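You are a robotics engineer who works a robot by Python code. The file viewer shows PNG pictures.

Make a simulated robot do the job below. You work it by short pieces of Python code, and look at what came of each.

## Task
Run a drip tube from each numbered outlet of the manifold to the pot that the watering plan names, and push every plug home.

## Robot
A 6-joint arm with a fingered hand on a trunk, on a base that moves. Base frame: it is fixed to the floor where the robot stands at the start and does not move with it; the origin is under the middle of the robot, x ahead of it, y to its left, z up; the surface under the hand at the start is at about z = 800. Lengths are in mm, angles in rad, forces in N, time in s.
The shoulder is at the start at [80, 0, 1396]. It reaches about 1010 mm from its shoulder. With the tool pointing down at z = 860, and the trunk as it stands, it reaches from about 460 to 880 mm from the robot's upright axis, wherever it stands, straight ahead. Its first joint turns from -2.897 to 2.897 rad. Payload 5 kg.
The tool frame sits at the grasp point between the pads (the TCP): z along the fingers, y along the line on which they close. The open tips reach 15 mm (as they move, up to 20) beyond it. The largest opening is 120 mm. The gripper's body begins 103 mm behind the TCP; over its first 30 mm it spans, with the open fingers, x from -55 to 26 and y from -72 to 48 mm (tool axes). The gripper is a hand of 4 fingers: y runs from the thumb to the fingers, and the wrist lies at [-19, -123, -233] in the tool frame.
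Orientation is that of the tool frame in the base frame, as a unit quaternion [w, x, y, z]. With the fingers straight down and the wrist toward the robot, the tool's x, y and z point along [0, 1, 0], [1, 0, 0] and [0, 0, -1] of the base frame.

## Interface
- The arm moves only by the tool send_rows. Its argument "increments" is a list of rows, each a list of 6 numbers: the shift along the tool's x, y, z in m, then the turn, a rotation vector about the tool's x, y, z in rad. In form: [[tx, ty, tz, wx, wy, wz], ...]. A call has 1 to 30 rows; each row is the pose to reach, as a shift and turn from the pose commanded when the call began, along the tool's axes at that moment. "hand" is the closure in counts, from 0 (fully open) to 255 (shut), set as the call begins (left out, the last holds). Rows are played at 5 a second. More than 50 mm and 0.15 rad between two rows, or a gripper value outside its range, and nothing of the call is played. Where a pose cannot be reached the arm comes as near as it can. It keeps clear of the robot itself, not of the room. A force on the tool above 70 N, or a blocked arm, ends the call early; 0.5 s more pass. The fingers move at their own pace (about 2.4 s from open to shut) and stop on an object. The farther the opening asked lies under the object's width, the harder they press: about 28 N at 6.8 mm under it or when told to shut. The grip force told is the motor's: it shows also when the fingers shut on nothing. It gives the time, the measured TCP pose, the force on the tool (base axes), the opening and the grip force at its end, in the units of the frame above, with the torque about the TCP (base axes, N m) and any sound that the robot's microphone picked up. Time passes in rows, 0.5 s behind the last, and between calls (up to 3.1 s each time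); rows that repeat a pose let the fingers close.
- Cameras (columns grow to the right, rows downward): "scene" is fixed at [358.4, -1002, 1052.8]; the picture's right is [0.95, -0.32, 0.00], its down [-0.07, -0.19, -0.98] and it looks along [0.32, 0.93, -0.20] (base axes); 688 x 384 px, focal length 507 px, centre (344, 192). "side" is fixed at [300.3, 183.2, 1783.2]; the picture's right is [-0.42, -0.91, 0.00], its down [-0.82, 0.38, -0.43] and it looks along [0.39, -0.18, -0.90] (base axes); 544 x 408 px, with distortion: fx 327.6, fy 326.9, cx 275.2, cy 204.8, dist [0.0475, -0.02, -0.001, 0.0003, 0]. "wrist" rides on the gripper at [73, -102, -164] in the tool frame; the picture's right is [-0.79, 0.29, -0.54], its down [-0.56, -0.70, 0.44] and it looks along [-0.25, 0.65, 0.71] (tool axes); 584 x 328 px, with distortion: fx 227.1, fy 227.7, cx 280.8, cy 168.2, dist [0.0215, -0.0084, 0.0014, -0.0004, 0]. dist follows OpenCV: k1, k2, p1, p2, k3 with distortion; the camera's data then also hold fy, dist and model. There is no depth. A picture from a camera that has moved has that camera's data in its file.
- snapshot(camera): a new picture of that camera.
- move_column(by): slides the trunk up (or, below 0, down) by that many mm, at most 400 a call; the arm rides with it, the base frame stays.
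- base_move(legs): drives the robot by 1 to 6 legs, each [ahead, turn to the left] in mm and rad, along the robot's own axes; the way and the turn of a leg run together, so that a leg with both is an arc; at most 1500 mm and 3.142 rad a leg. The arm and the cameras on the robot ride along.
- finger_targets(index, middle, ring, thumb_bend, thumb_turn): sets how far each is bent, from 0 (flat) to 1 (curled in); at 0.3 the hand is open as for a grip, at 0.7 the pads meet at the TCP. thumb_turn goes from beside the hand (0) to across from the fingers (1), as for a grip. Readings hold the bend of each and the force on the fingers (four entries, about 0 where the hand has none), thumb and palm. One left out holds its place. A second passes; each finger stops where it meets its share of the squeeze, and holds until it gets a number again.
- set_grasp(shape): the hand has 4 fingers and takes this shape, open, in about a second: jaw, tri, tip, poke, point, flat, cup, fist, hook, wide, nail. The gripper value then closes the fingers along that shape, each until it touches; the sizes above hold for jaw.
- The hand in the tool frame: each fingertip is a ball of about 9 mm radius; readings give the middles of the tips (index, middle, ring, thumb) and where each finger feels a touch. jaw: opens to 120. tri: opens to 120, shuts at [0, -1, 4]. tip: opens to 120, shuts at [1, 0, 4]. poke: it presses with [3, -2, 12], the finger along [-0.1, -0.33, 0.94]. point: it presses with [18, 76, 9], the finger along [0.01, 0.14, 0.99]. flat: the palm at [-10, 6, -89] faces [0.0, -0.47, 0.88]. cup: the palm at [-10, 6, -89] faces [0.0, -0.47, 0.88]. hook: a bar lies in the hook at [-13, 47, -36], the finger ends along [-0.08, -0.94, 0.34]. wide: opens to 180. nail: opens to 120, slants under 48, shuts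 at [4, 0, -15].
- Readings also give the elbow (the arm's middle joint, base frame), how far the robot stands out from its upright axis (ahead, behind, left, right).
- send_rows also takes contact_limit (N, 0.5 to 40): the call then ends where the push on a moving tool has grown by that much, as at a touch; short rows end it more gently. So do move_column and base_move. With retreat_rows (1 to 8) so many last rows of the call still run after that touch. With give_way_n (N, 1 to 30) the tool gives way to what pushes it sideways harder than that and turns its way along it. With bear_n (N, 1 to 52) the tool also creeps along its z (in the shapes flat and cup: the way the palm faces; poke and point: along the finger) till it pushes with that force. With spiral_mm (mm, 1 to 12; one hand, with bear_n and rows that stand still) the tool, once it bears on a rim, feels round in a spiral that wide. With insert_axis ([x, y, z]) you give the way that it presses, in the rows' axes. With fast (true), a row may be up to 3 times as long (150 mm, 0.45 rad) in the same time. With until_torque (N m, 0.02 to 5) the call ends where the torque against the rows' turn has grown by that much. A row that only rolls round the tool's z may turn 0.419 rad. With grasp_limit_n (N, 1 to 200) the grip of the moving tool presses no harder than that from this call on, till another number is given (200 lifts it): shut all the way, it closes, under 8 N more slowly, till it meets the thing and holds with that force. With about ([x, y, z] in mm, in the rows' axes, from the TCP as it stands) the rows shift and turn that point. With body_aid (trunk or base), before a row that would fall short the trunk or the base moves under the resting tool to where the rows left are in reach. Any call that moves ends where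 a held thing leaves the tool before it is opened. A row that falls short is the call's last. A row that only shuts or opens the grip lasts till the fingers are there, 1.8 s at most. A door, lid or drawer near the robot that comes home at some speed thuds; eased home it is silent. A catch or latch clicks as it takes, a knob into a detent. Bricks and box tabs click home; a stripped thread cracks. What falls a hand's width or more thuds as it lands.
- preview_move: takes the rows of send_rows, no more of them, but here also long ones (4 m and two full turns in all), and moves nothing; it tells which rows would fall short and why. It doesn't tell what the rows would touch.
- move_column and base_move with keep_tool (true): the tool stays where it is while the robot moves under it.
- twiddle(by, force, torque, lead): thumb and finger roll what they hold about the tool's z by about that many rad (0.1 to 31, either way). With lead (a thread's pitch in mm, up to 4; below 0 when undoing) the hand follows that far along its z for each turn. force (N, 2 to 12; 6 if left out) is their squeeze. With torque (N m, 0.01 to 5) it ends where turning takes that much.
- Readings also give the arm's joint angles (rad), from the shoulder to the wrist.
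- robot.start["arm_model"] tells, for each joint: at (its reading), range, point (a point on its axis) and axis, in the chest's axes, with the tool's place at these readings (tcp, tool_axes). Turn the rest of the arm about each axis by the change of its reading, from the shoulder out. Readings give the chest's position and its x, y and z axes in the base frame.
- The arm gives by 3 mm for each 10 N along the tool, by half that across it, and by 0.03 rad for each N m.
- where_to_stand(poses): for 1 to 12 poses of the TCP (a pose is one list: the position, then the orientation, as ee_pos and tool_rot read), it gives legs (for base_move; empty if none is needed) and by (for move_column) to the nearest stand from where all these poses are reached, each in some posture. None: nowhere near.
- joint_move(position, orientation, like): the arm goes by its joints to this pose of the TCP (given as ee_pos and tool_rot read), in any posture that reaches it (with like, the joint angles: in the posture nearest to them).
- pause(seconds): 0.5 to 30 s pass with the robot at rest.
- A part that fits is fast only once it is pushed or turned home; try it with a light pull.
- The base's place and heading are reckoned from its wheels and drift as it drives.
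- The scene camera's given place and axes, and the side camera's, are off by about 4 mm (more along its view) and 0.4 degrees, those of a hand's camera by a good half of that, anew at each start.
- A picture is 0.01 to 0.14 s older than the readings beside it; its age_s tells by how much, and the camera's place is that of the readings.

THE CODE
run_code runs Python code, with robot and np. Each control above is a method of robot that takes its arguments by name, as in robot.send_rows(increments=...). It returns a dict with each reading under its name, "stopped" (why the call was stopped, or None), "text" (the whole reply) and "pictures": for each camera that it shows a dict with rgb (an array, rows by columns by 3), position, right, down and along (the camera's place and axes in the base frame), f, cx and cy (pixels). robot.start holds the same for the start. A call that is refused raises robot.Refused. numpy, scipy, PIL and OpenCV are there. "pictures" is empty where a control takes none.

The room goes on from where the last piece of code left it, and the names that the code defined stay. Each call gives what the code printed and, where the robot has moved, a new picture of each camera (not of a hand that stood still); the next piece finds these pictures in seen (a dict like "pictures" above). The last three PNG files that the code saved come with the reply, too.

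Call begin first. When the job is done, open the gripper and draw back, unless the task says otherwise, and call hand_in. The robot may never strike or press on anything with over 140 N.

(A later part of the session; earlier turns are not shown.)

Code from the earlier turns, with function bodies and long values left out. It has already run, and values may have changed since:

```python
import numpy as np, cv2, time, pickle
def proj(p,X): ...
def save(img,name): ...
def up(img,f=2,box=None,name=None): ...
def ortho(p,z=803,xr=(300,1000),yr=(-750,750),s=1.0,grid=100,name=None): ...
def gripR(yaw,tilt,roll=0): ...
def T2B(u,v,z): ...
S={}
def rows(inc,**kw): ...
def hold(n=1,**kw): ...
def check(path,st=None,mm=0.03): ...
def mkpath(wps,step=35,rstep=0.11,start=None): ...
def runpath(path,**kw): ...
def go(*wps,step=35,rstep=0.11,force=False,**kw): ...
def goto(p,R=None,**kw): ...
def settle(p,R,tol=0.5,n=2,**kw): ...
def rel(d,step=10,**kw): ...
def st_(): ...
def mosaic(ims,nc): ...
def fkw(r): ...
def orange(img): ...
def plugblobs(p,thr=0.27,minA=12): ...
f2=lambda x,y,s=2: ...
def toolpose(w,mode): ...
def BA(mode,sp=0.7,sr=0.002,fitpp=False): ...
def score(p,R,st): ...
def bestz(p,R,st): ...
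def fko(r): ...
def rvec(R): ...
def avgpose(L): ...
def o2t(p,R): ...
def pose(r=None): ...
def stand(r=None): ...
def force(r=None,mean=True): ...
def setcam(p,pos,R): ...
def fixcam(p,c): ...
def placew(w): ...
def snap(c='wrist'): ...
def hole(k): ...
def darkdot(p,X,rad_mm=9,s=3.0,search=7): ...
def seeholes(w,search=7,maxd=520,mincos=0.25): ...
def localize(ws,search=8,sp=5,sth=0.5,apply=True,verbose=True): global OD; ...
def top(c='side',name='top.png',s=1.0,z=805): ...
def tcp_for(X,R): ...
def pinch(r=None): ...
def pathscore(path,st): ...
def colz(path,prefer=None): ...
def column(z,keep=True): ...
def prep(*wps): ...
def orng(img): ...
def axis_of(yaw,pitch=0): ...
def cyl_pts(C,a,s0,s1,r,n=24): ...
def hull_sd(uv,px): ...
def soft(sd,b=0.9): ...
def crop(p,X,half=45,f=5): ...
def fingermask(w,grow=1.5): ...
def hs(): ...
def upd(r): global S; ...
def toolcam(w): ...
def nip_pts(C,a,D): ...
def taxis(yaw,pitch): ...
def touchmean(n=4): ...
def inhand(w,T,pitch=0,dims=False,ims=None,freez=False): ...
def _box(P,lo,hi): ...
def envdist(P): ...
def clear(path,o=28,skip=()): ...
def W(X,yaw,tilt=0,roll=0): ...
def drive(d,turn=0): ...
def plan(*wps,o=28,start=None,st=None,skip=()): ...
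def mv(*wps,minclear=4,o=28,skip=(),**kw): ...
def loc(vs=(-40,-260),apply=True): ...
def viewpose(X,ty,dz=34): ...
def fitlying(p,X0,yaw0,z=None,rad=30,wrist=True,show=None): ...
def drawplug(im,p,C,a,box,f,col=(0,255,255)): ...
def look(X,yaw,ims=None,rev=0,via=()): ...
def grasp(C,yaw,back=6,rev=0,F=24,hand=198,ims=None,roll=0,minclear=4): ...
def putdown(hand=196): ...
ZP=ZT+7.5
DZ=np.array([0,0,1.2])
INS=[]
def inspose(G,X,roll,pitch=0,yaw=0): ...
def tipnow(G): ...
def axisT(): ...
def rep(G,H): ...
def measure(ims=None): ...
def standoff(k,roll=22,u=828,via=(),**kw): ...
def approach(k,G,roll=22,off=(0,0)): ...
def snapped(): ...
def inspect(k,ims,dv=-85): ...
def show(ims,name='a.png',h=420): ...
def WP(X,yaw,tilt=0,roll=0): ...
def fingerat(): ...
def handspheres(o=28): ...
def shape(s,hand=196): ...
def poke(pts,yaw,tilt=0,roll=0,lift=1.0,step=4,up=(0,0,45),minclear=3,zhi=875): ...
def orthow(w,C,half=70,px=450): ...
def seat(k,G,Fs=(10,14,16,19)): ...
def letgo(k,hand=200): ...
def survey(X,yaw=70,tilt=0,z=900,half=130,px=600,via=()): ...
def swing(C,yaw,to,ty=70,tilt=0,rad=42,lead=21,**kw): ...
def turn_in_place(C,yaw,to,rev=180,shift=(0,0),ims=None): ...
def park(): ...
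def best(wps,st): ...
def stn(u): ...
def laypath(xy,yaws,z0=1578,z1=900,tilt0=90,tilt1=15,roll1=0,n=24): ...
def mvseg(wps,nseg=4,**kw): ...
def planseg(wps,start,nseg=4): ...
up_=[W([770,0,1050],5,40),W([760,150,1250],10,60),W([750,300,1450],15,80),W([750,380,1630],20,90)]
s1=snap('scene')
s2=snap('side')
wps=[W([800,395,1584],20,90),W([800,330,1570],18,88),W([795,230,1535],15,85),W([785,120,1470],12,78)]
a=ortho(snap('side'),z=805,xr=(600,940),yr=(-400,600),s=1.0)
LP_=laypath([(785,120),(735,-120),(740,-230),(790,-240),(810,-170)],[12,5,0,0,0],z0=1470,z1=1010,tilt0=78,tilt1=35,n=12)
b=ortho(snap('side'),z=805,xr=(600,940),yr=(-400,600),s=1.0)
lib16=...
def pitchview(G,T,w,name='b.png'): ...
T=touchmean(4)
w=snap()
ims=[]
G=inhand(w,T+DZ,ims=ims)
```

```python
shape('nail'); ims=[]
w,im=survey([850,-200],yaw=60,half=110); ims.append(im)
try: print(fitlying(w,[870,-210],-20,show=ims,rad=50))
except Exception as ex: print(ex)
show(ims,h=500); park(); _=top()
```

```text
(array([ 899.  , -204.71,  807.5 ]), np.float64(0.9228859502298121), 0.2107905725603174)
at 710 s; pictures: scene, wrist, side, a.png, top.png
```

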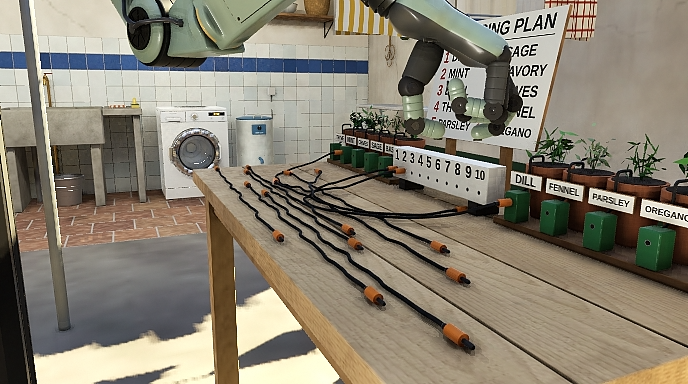

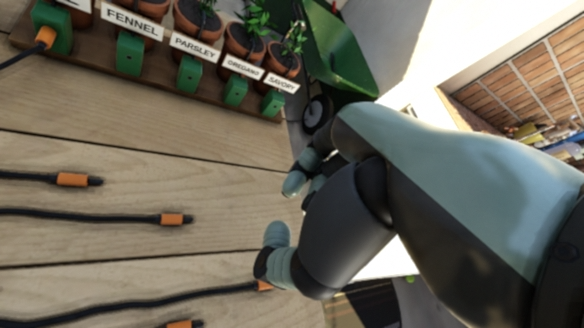

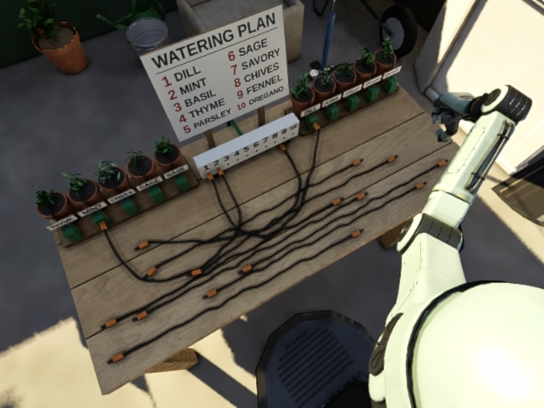

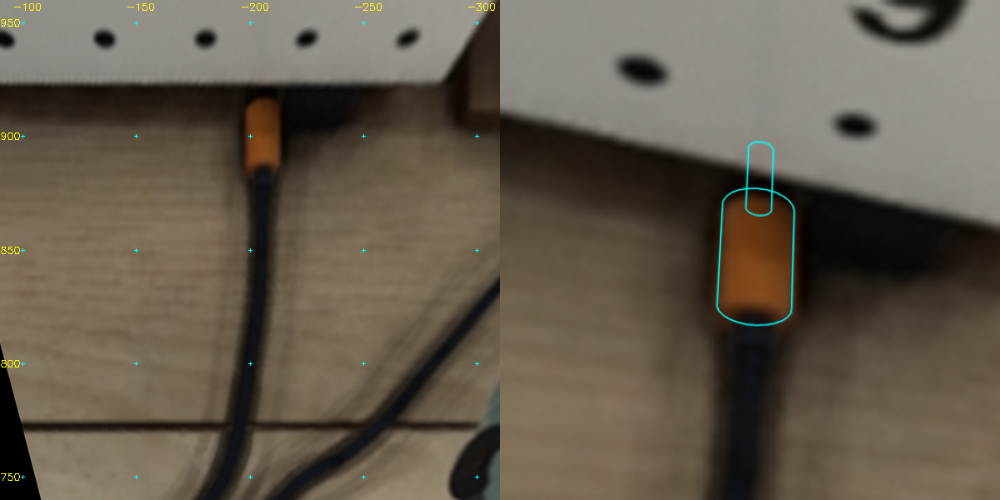

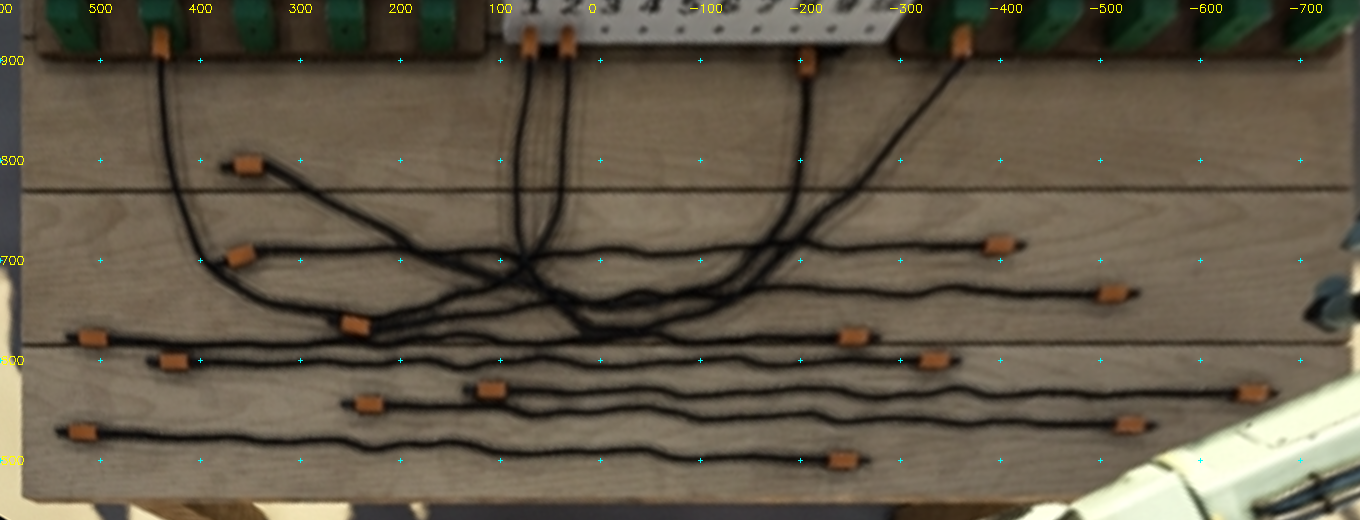

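```python
def grasp(C,yaw,back=6,rev=0,F=24,hand=198,ims=None,roll=0,minclear=4,bear=3):
    R=gripR(yaw+rev,0,roll); C=np.array([C[0],C[1],ZP])-back*axis_of(yaw)
    c=clear([(tcp_for(C,R),R)])
    if c[0]<minclear: raise RuntimeError('clearance %s'%(c,))
    if pathscore([(tcp_for(C+[0,0,30],R),R),(tcp_for(C,R),R)],stand())<0.08: prep((tcp_for(C+[0,0,30],R),R),(tcp_for(C,R),R))
    go((tcp_for(C+[0,0,30],R),R),hand=hand,step=20)
    goto(tcp_for(C+[0,0,12],R),R,step=10); hold(1)
    goto(tcp_for(C+[0,0,-5],R),R,step=1.5,contact_limit=3)
    hold(4,bear_n=bear); z=pinch()[2]; print('down at',pinch(),'off',pinch()-C,'touch',S.get('touch'))
    if z>813.5: 
        if ims is not None: ims.append(crop(snap(),pinch(),45,5)[0])
        raise RuntimeError('stopped high')
    hold(7,hand=255,grasp_limit_n=5,bear_n=bear); print('shut',pinch()[2],S.get('touch'))
    rel([0,0,8],step=8)
    if S['stopped']: raise RuntimeError('lost')
    hold(4,hand=255,grasp_limit_n=min(12,F)); hold(4,hand=255,grasp_limit_n=F)
    T=touchmean(3); print('held: touch',T.ravel(),'open',S['opening'],'grip',S['grip_force'],'tips',S['fingertips'][0],S['fingertips'][3])
    if ims is not None: ims.append(crop(snap(),pinch(),45,5)[0])
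    return T.mean(0)[2]
ims=[]; mv(W([720,0,980],70)); C,yaw=look([794,351],92,ims)
d=grasp(C,yaw,back=3,F=20,ims=ims,bear=4)
if d<-13:
    mv(W([800,365,860],90),W([805,455,875],90,5),step=15,contact_limit=4); hs()
    ims.append(ortho(snap('side'),z=805,xr=(600,940),yr=(-350,50),s=1.3))
show(ims)
```

```text
plug [794.5  351.01 807.5 ] yaw 92.7 fit 0.13
   >> stopped in row 11: the force on the tool changed by as much as was asked 
down at [794.78 347.88 809.46] off [ 0.14 -0.13  1.96] touch [[8.5, 17.3, -6.1], None, None, None]
shut 808.167050298186 [[7.1, 9.7, -10.7], None, None, [3.0, -8.8, -13.4]]
held: touch [  5.3    4.67 -12.73   2.97  -7.97 -13.87] open 5.8 grip 19.9 tips [6.2, 10.1, -13.1] [3.0, -15.3, -16.8]
pinch [803.13 457.42 873.67] F [-0.6   0.05 -0.1 ] open 5.9 grip 19.7 tips [6.2, 11.3, -14.8] [3.4, -15.7, -17.1] ff [18.7, 19.3] touch [[4.4, 6.0, -12.7], None, None, [3.8, -7.7, -14.4]]
at 735 s; pictures: scene, wrist, side, a.png
```

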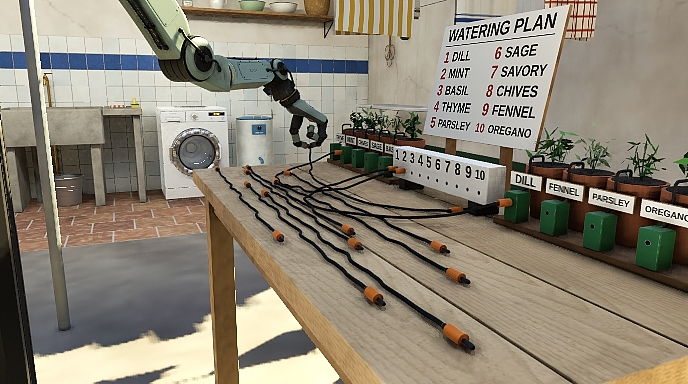

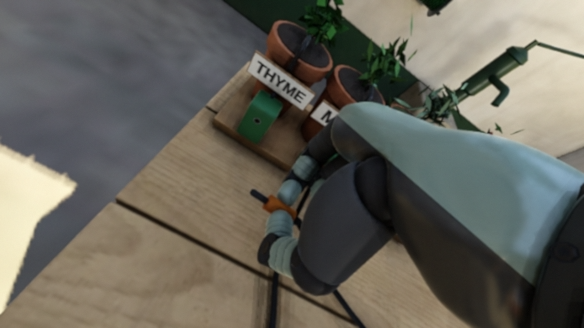

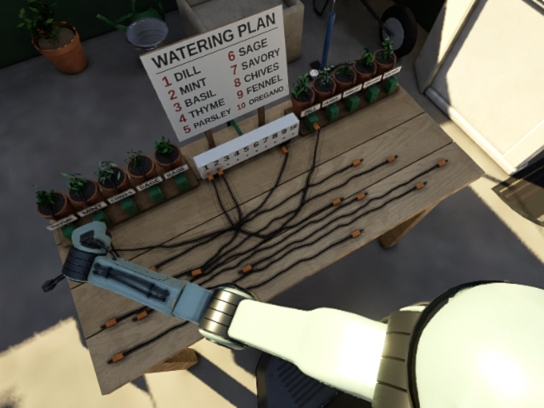

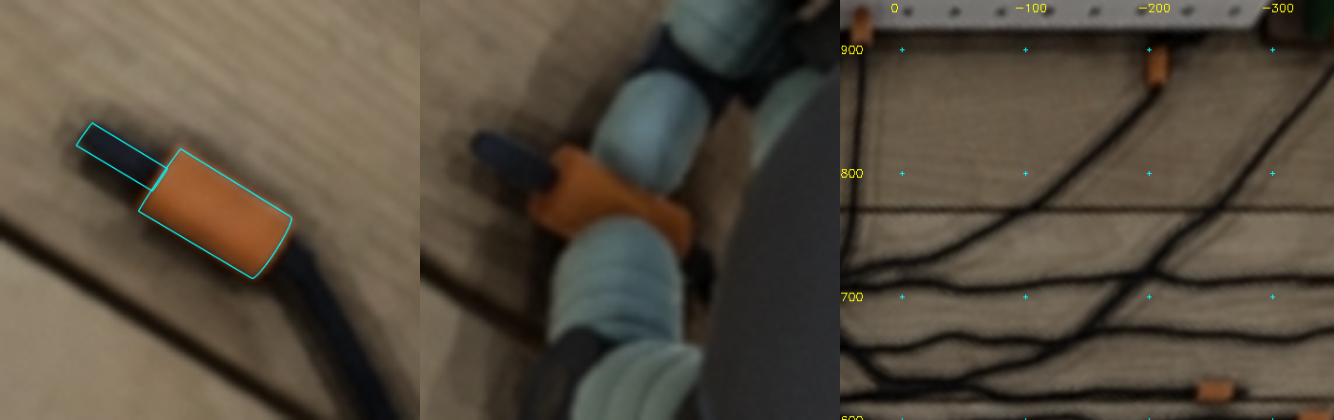

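```python
ims=[]
mv(W([790,565,880],90,5),step=15,contact_limit=4); hs()
ims.append(ortho(snap('side'),z=805,xr=(600,940),yr=(-350,50),s=1.3))
via=[W([800,500,960],70,20),W([800,330,990],30,20),W([810,200,930],5,10,10)]
print(plan(*via))
standoff('BASIL',via=via); hs()
ims.append(ortho(snap('side'),z=805,xr=(600,940),yr=(-350,50),s=1.3))
G=measure(ims); show(ims)
```

```text
pinch [790.64 563.41 880.17] F [ 0.1  -0.01 -0.8 ] open 6.3 grip 19.4 tips [6.2, 11.3, -14.8] [3.4, -15.7, -17.1] ff [18.1, 18.5] touch [[3.9, 5.3, -12.5], None, None, [4.7, -8.3, -13.9]]
z 1425 score 0.11 clear (61.2, 'blockTHYME', 'sphere8', 'at 1/17')
pinch [827.53 165.35 853.1 ] F [ 0.53  0.36 -0.1 ] open 4.5 grip 20.0 tips [7.5, 10.3, -14.8] [6.7, -14.8, -16.1] ff [16.5, 16.2] touch [[7.2, 4.9, -11.6], None, None, [6.5, -7.9, -12.6]]
touch [  4.2   -1.7  -11.36] fit [ 2.31 -1.54  2.14] tip [ 35.49  -0.38 -10.16] rms 0.77
at 753 s; pictures: scene, wrist, side, a.png
```

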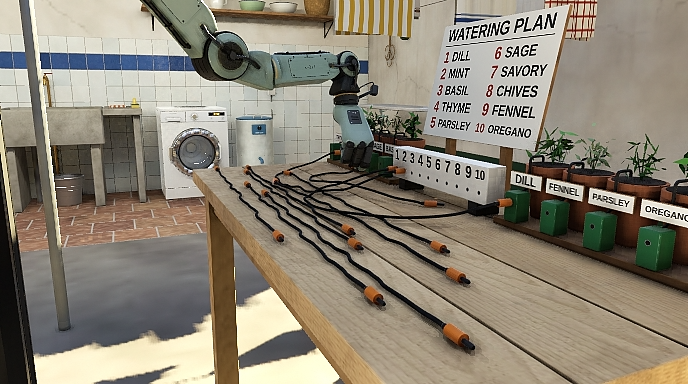

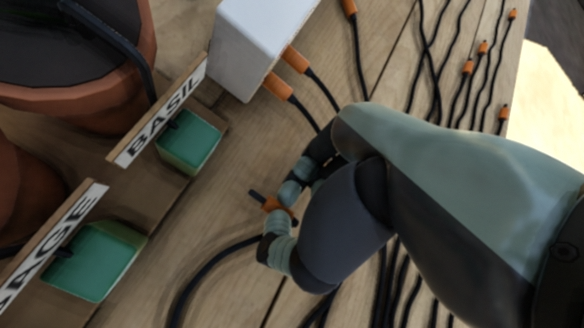

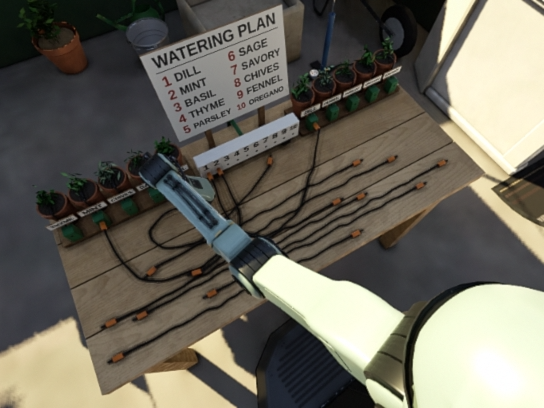

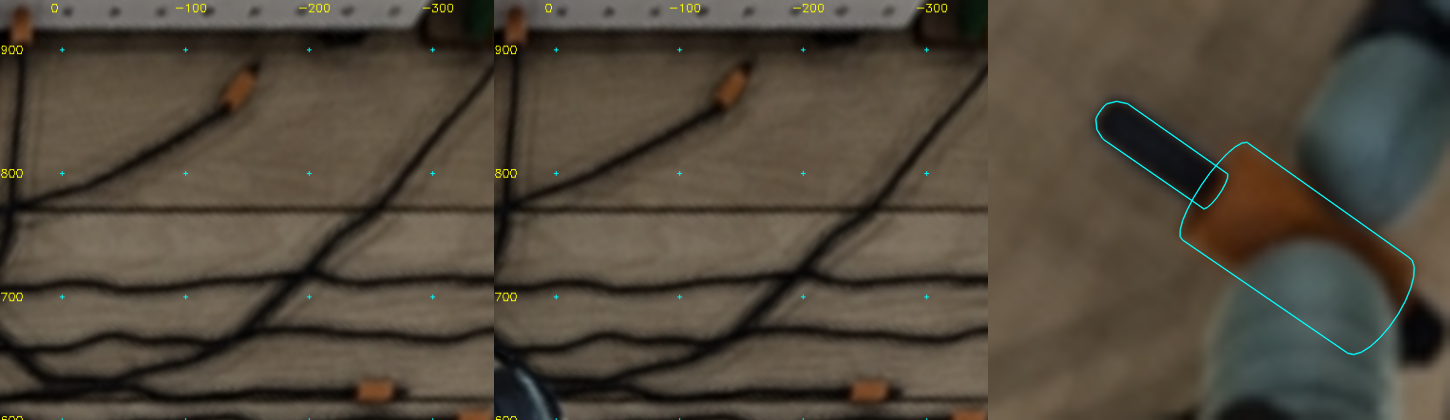

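```python
k='BASIL'; ims=[]; G=measure(ims); hs()
e=approach(k,G,22); ims.append(crop(snap(),tipnow(G),42,5)[0])
ok=seat(k,G); print(ok); ims.append(crop(snap(),tipnow(G),42,5)[0])
if ok:
    letgo(k); inspect(k,ims)
show(ims)
```

```text
touch [  4.06  -1.93 -11.22] fit [ 2.42 -1.62  2.1 ] tip [ 35.46  -0.46 -10.03] rms 0.82
pinch [827.48 165.14 853.18] F [ 0.65 -0.24 -0.23] open 4.2 grip 19.9 tips [5.6, 9.3, -15.6] [5.0, -14.7, -15.9] ff [16.8, 18.4] touch [[4.5, 4.3, -11.5], None, None, [3.2, -8.1, -11.8]]
clear at home (-3.8, 'manifold', 'sphere9', 'at 1/1')
   >> stopped in row 4: the force on the tool changed by as much as was asked 
aim [-3.16 -0.37 -0.71] contact [-2.77  0.33 -1.02]
t 763.4 tip [6.05 0.6  0.08] F [ 0.33  0.04 -0.31] Tq [-0.01  0.03 -0.02] touch None
t 764.9 tip [13.61  1.22 -0.71] F [-3.98  0.65 -0.46] Tq [-0.02 -0.49 -0.55] touch [[20.9, 39.8, -84.0], None, None, None]
t 766.1 tip [15.47  1.2  -1.11] F [-12.11   1.76   0.75] Tq [-0.17 -0.84 -0.84] touch [[21.5, 39.9, -84.3], None, None, None]
t 767.4 tip [16.36  0.81 -0.49] F [-14.94   2.28   1.33] Tq [-0.2  -1.01 -0.99] touch [[20.8, 39.1, -84.0], None, None, None]
t 768.7 tip [16.17 -0.04 -0.47] F [-17.91   2.13   1.67] Tq [-0.26 -1.2  -1.24] touch [[21.2, 41.3, -83.5], None, None, None]
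False
at 769 s; pictures: scene, wrist, side, a.png
```

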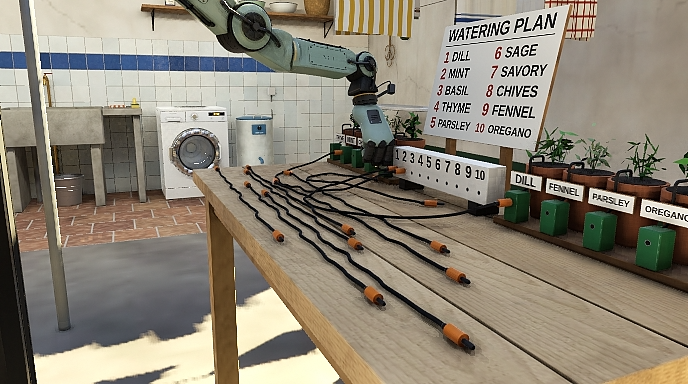

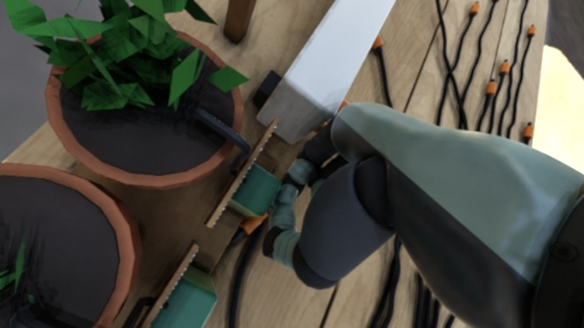

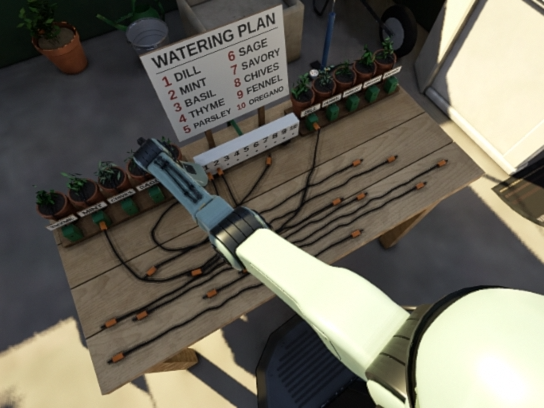

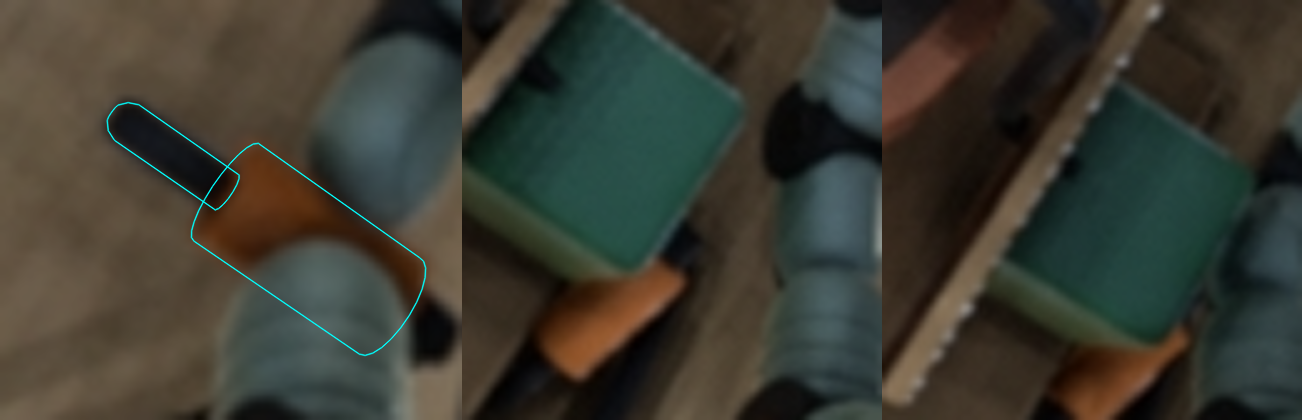

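```python
rel([-25,0,0],step=5); rel([-25,0,50],step=12)
lib17='''
def holding():
    t=S.get('touch'); return bool(t) and t[0] is not None and t[3] is not None and S['finger forces'][4]>4
def seat(k,G,Fs=(10,14,16,19)):
    H=hole(k); e=tipnow(G)-H; got=False
    if not holding(): print('PLUG LOST'); return False
    if e[0]<5:
        hold(4,bear_n=6,insert_axis=axisT()); rep(G,H)
        if not holding(): print('PLUG LOST'); return False
        if (tipnow(G)-H)[0]<5:
            hold(5,bear_n=9,spiral_mm=4,insert_axis=axisT()); rep(G,H); got=snapped()
            if (tipnow(G)-H)[0]<6: return False
    for F in Fs:
        if got: break
        if not holding(): print('PLUG LOST'); return False
        hold(5,bear_n=F,insert_axis=axisT()); rep(G,H); got=snapped()
    INS.append((k,e,tipnow(G)-H,got))
    return got
def grasp(C,yaw,back=6,rev=0,F=25,hand=198,ims=None,roll=-3,minclear=4,bear=3,tilt=0):
    R=gripR(yaw+rev,tilt,roll); C=np.array([C[0],C[1],ZP])-back*axis_of(yaw)
    c=clear([(tcp_for(C,R),R)])
    if c[0]<minclear: raise RuntimeError('clearance %s'%(c,))
    if pathscore([(tcp_for(C+[0,0,30],R),R),(tcp_for(C,R),R)],stand())<0.08: prep((tcp_for(C+[0,0,30],R),R),(tcp_for(C,R),R))
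    go((tcp_for(C+[0,0,30],R),R),hand=hand,step=20)
    goto(tcp_for(C+[0,0,12],R),R,step=10); hold(1)
    goto(tcp_for(C+[0,0,-5],R),R,step=1.5,contact_limit=3)
    hold(4,bear_n=bear); z=pinch()[2]; print('down at',pinch(),'off',pinch()-C,'touch',S.get('touch'))
    if z>813.5: 
        if ims is not None: ims.append(crop(snap(),pinch(),45,5)[0])
        raise RuntimeError('stopped high')
    hold(7,hand=255,grasp_limit_n=5,bear_n=bear); print('shut %.1f'%pinch()[2],S.get('touch'))
    rel([0,0,8],step=8)
    if S['stopped']: raise RuntimeError('lost')
    hold(4,hand=255,grasp_limit_n=min(12,F))
    if F>12: hold(4,hand=255,grasp_limit_n=F)
    T=touchmean(3); print('held: touch',T.ravel(),'open',S['opening'],'grip',S['grip_force'],'tips',S['fingertips'][0],S['fingertips'][3])
    if ims is not None: ims.append(crop(snap(),pinch(),45,5)[0])
    return T.mean(0)[2]
'''
open('lib17.py','w').write(lib17); exec(lib17)
shape('nail'); ims=[]
w,im=survey([850,220],yaw=60,half=110); ims.append(im); localize([w],apply=False)
show(ims,h=600)
```

```text
localize [['BASIL', 'SAGE', 'CHIVES']] d [-0.1   1.15 -0.08] sd [0.82 1.99 0.14] cost 0.1
at 779 s; pictures: scene, wrist, side, a.png
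```

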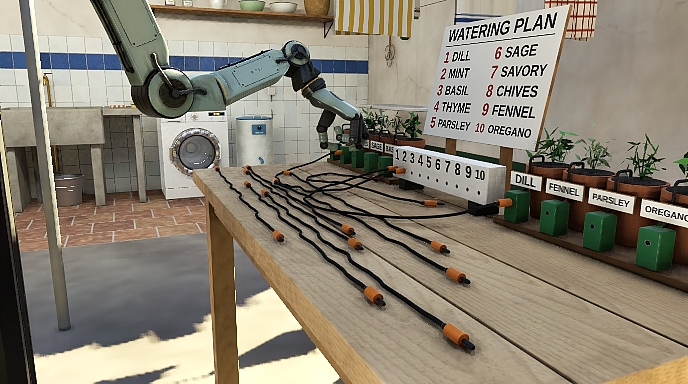

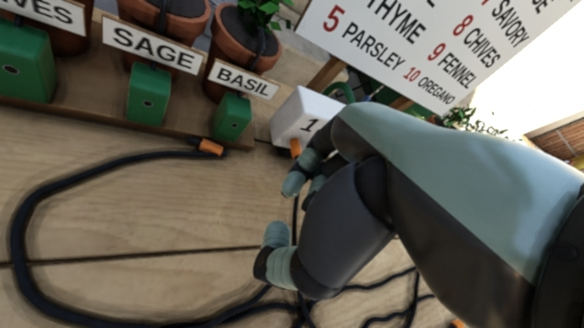

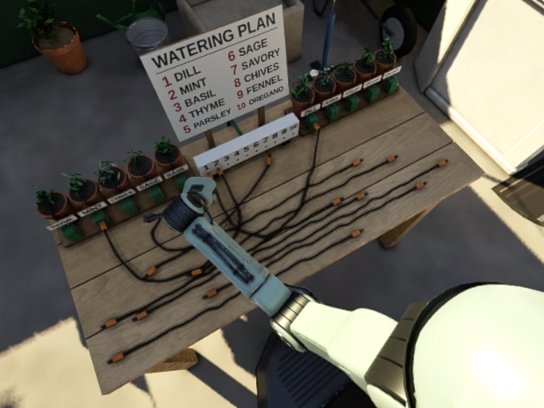

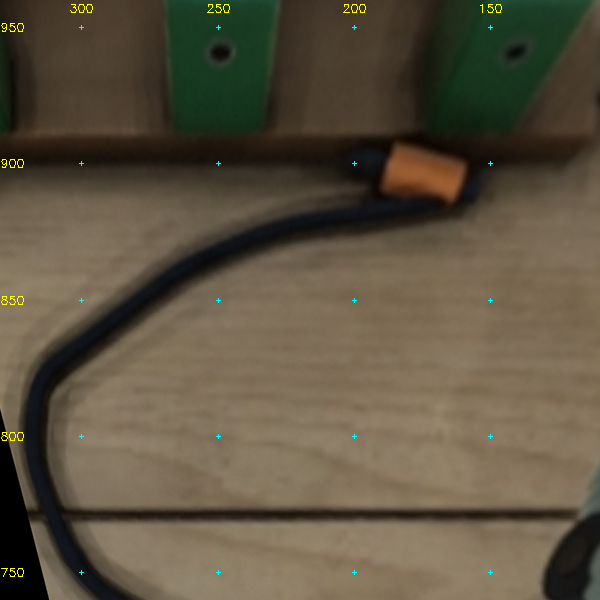

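```python
poke([(884,252),(850,255),(790,262)],0,12,up=(6,0,50)); shape('nail'); ims=[]
w,im=survey([810,230],yaw=60,half=120); ims.append(im); show(ims,h=600)
```

```text
Traceback (most recent call last):
  File "code77", line 2, in <module>
    poke([(884,252),(850,255),(790,262)],0,12,up=(6,0,50)); shape('nail'); ims=[]
    ~~~~^^^^^^^^^^^^^^^^^^^^^^^^^^^^^^^^^^^^^^^^^^^^^^^^^^
RuntimeError: clearance (-3.5, 'trayL', 'sphere0', 'at 2/5')
at 781 s; pictures: scene, wrist, side
```

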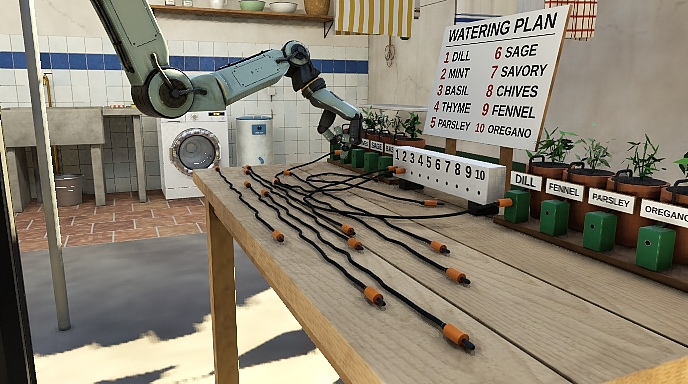

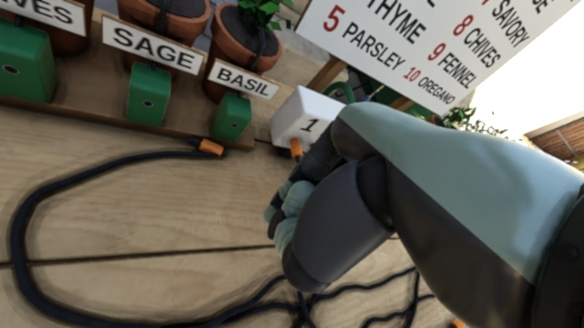

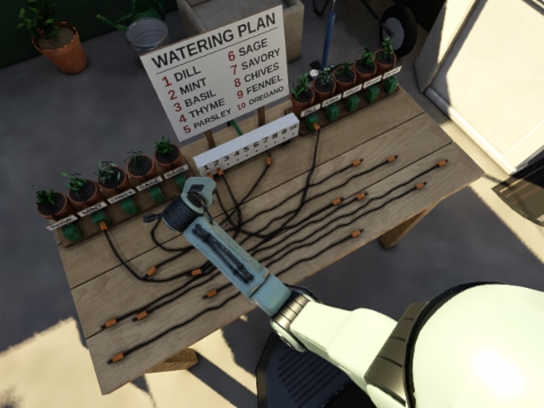

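```python
exec(open('lib7.py').read().replace('[890,','[900,').split('def envdist')[1].join(['def envdist','']))
poke([(883,256),(850,258),(790,264)],0,12,up=(6,0,50)); shape('nail'); ims=[]
w,im=survey([810,230],yaw=60,half=120); ims.append(im); show(ims,h=600)
```

```text
>> stopped in row 8: the force on the tool changed by as much as was asked 
down [880.22 256.27 809.95] None
end [791.87 264.28 811.76] [0.81 0.03 0.1 ]
at 805 s; pictures: scene, wrist, side, a.png
```

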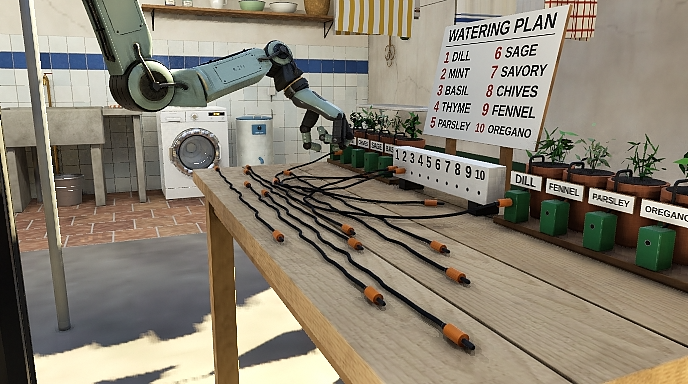

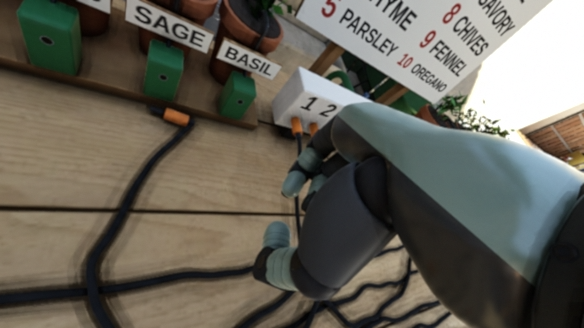

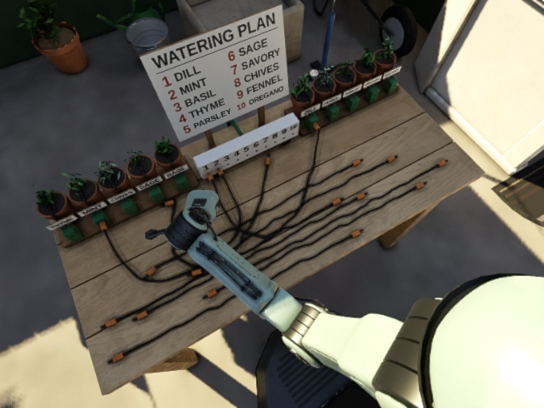

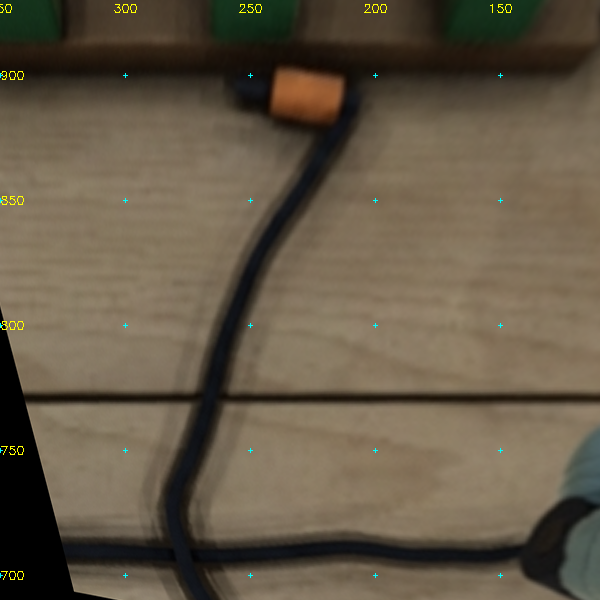

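```python
mv(W([700,0,1000],60)); park(); _=top(s=1.2)
```

```text
at 811 s; pictures: scene, wrist, side, top.png
```

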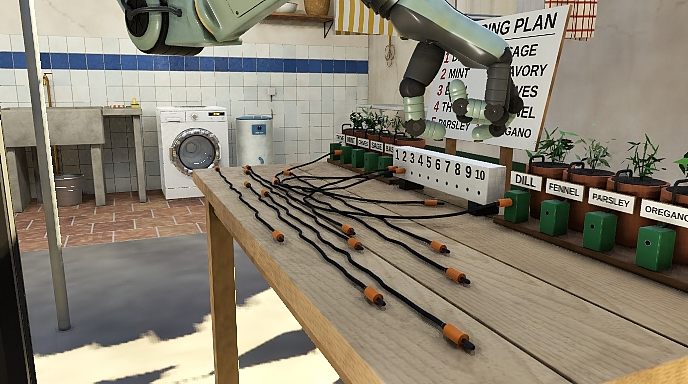

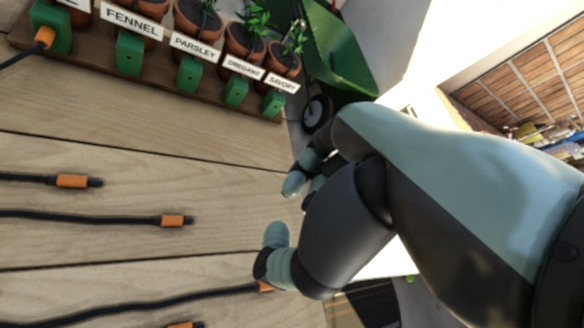

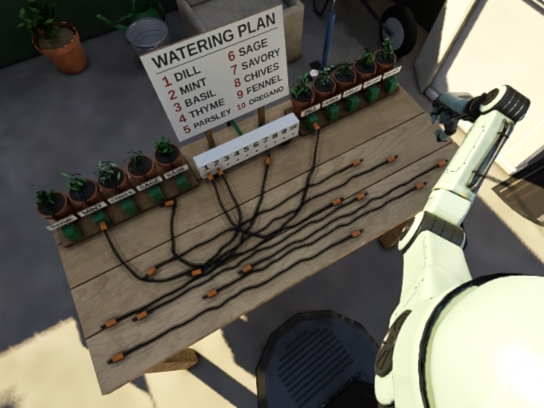

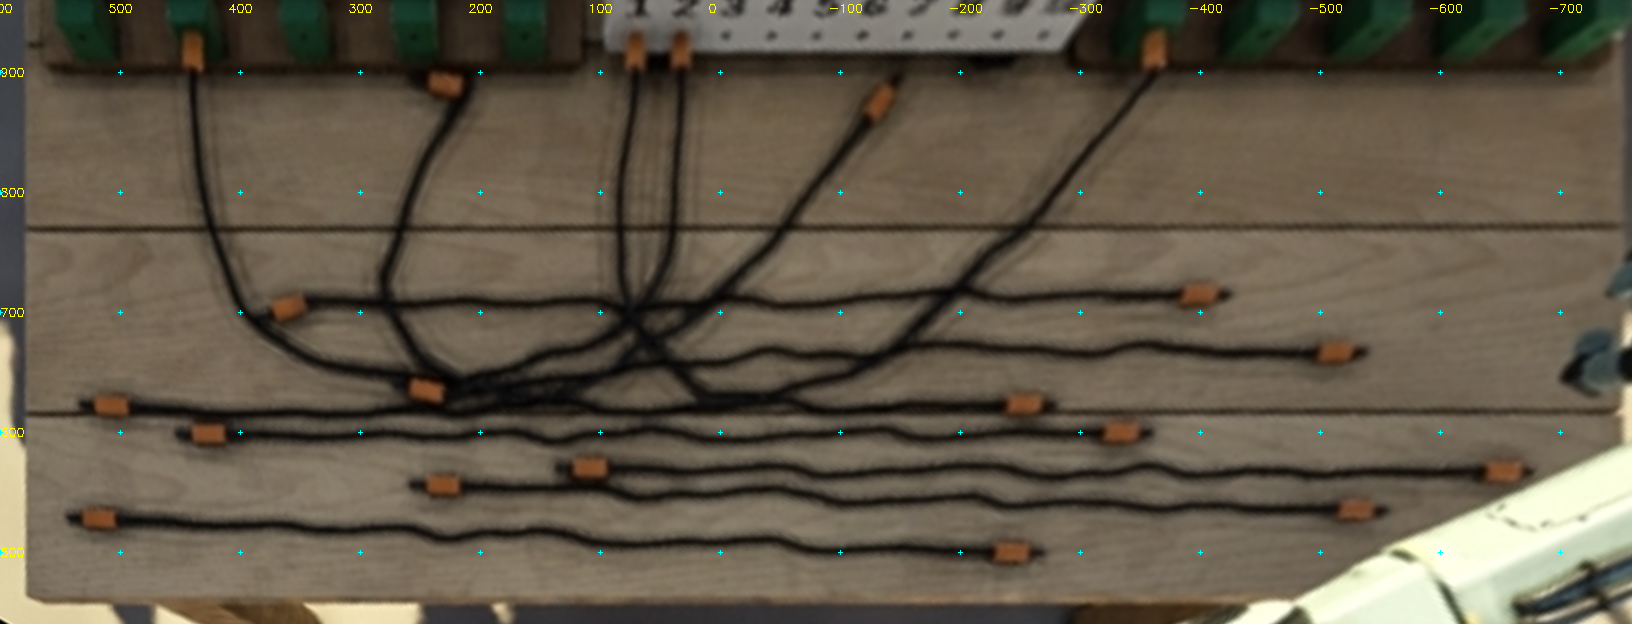

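```python
for u in (140,200,240): print(u,[best([W([835,-180,808],y),W([835,-180,860],y)],stn(u)) for y in(-35,-50,-60)], best([W([828,3,853],0,0,27),W([885,3,853],0,0,27),W([840,3,900],0,0,27)],stn(u)))
mv(W([760,-200,950],30))
drive(80)
poke([(860,-102),(822,-160)],10,10,up=(4,5,50)); shape('nail'); ims=[]
w,im=survey([820,-170],yaw=55,half=110); localize([w]); ims.append(im)
C,yaw=look([835,-180],-48,ims); show(ims)
```

```text
140 ['1350/0.09', '1275/-0.05', '1225/-0.16'] 1450/0.28
200 ['1425/0.19', '1400/0.08', '1375/-0.00'] 1525/0.38
240 ['1475/0.25', '1450/0.13', '1425/0.03'] 1550/0.38
stand [ 215.54   25.77    0.11 1447.6 ] pinch [ 759.31 -203.81  947.87]
   >> stopped in row 6: the force on the tool changed by as much as was asked 
down [ 861.8  -103.67  811.33] [[-3.3, 3.1, 13.5], None, None, None]
end [ 823.69 -159.62  813.18] [ 0.46 -0.44  0.2 ]
localize [[5, 6, 7, 8, 9, 10]] d [-0.29 -0.01 -0.08] sd [0.75 1.79 0.14] cost 2.6
plug [ 828.29 -180.36  807.5 ] yaw -49.5 fit 0.15
at 842 s; pictures: scene, wrist, side, a.png
```

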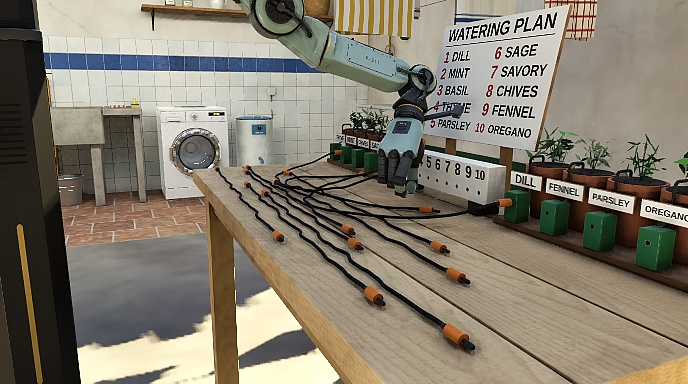

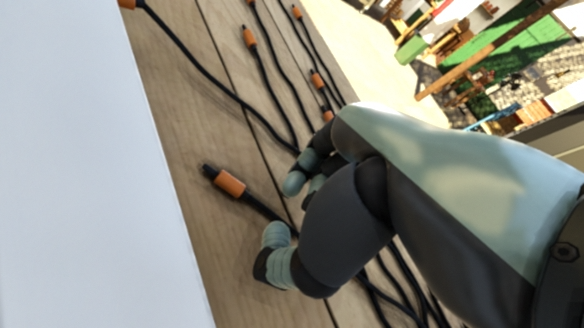

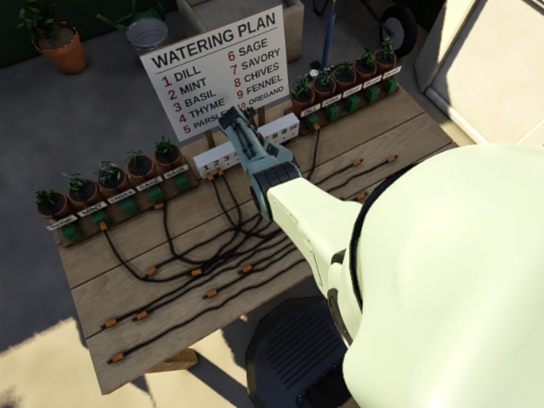

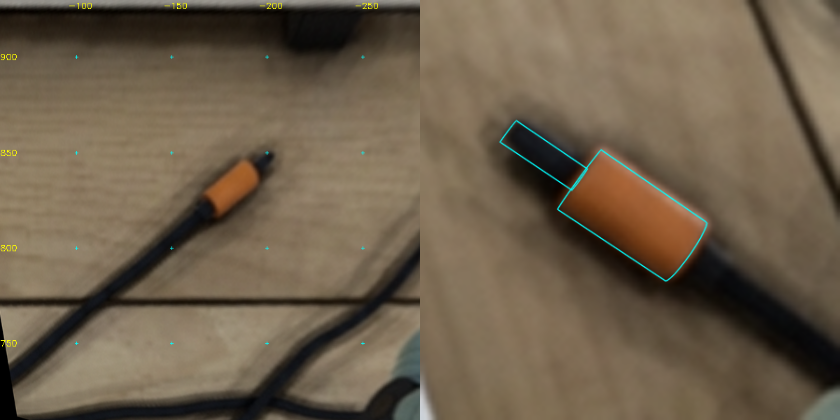

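```python
ims=[]; d=grasp(C,yaw,back=6,ims=ims)
if d<-13:
    standoff(3,roll=27,via=[W([822,-170,855],-42),W([800,-70,875],-15,0,12)]); G=measure(ims)
show(ims)
```

```text
>> stopped in row 9: the force on the tool changed by as much as was asked 
down at [ 825.66 -177.12  809.55] off [ 1.27 -1.32  2.05] touch [None, None, None, [3.4, -23.4, -7.2]]
shut 809.0 [[6.9, 3.7, -11.6], None, None, [2.2, -9.9, -13.7]]
held: touch [  4.77   4.93 -12.6    2.8   -7.93 -14.53] open 4.7 grip 24.0 tips [6.2, 9.9, -13.9] [2.0, -15.0, -17.0]
touch [  3.83  -2.56 -13.16] fit [ 3.41 -1.19 -3.68] tip [ 36.16  -3.27 -11.96] rms 0.96
at 860 s; pictures: scene, wrist, side, a.png
```

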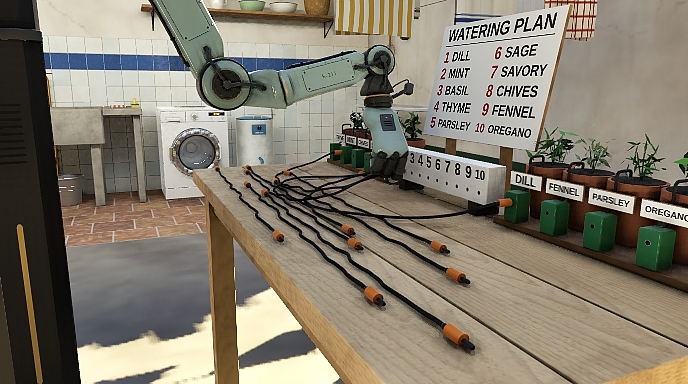

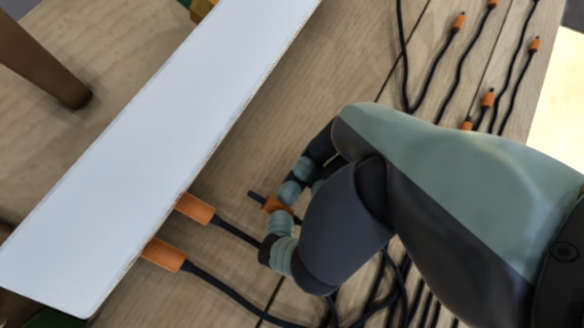

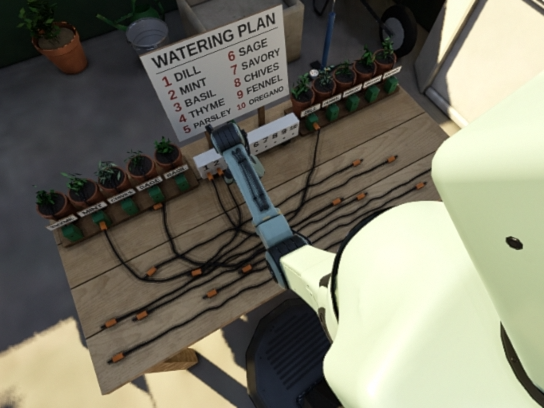

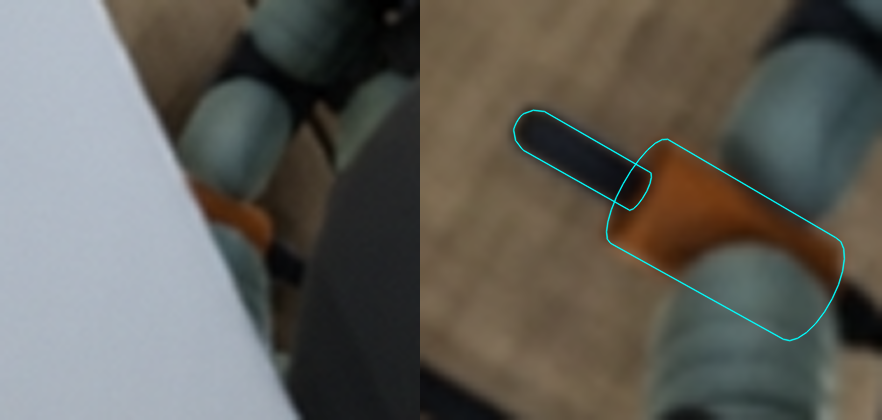

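```python
def finish(k,G,roll,ims,hand=205):
    e=approach(k,G,roll); ok=seat(k,G); print('SEATED' if ok else 'NOT seated')
    if ok:
        letgo(k,hand=hand)
        try: inspect(k,ims)
        except RuntimeError as ex: print('inspect:',ex)
    return ok
ims=[]; ok=finish(3,G,27,ims)
if ok:
    w,im=survey([810,250],yaw=60,half=130,via=[W([780,100,930],55,10)]); ims.append(im); show(ims,h=560)
```

```text
clear at home (1.0, 'manifold', 'sphere10', 'at 1/1')
   >> stopped in row 14: the force on the tool changed by as much as was asked 
aim [-5.02 -0.94  0.01] contact [ 5.31 -1.51 -0.19]
t 869.7 tip [10.22 -3.06  0.12] F [-3.51 -0.76 -0.8 ] Tq [ 0.01 -0.08 -0.04] touch [[3.8, 4.4, -12.3], None, None, [3.1, -8.3, -13.5]]
t 870.8 tip [13.07 -3.05  0.18] F [-9.16 -0.7  -0.81] Tq [-0.01 -0.17 -0.07] touch [[3.5, 3.8, -11.0], None, None, [2.8, -6.9, -14.1]]
   >>  ['heard: snap']
t 872.2 tip [17.25 -3.33  0.31] F [-11.29  -0.42  -0.01] Tq [ 0.01 -0.34 -0.32] touch [[4.3, 4.2, -11.7], None, None, [2.5, -8.0, -14.1]]
SEATED
at 886 s; pictures: scene, wrist, side, a.png
```

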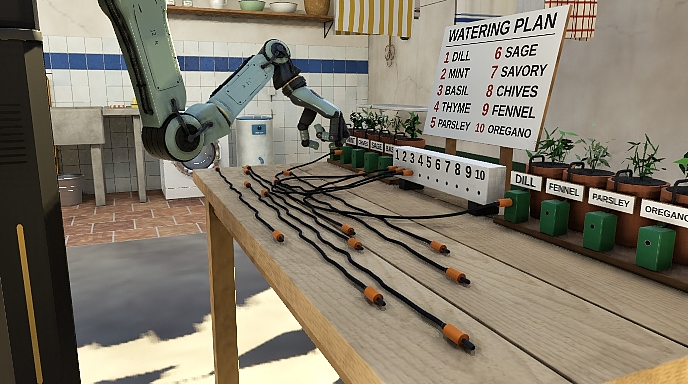

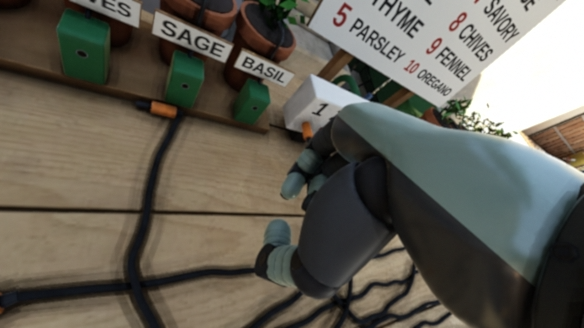

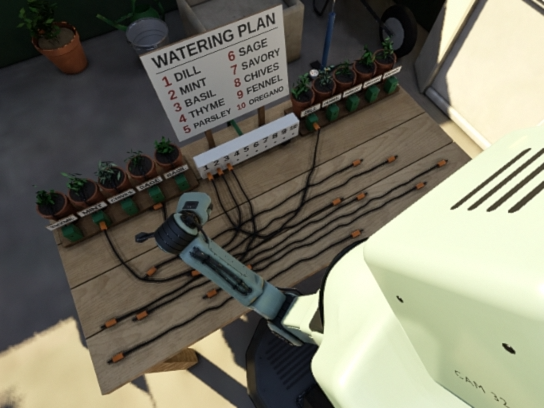

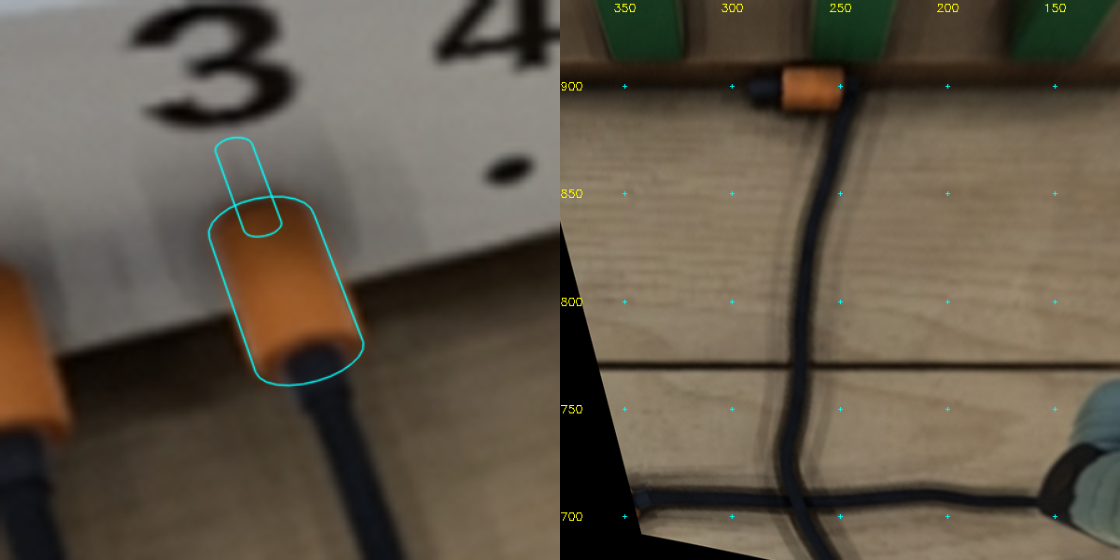

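```python
def dragtube(P,yaw,pts,F=6,hand=205,ims=None,z=811.5):
    R=gripR(yaw,0,-1); P=np.array([P[0],P[1],ZP])
    al=[(tcp_for(P+[0,0,45],R),R),(tcp_for(P,R),R)]+[W([p[0],p[1],z],p[2] if len(p)>2 else yaw) for p in pts]
    c=clear(al); print(c)
    if c[0]<3: raise RuntimeError('clearance')
    if pathscore(mkpath(al),stand())<0.08: prep(*al)
    mv(al[0],hand=hand,grasp_limit_n=200,step=25); goto(tcp_for(P+[0,0,12],R),R,step=8); hold(1)
    goto(tcp_for(P+[0,0,-5],R),R,step=1.5,contact_limit=3); hold(3,bear_n=2); print('down',pinch(),S.get('touch'))
    hold(8,hand=255,grasp_limit_n=F,bear_n=2); hs()
    if ims is not None: ims.append(crop(snap(),pinch(),60,4)[0])
    go(*al[2:],step=6,contact_limit=5); hs()
    if ims is not None: ims.append(crop(snap(),pinch(),60,4)[0])
    hold(4,hand=hand,grasp_limit_n=200); rel([0,0,40],step=8)
ims=[]; dragtube([858,253],-10,[(840,257),(765,272)],ims=ims)
w,im=survey([810,250],yaw=60,half=130); ims.append(im); show(ims,h=520)
```

```text
(-18.8, 'plantCHIVES', 'sphere21', 'at 2/4')
Traceback (most recent call last):
  File "code83", line 15, in <module>
    ims=[]; dragtube([858,253],-10,[(840,257),(765,272)],ims=ims)
            ~~~~~~~~^^^^^^^^^^^^^^^^^^^^^^^^^^^^^^^^^^^^^^^^^^^^^
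  File "code83", line 6, in dragtube
    if c[0]<3: raise RuntimeError('clearance')
               ^^^^^^^^^^^^^^^^^^^^^^^^^^^^^^^
RuntimeError: clearance
at 886 s; pictures: none, as the robot has not moved
```

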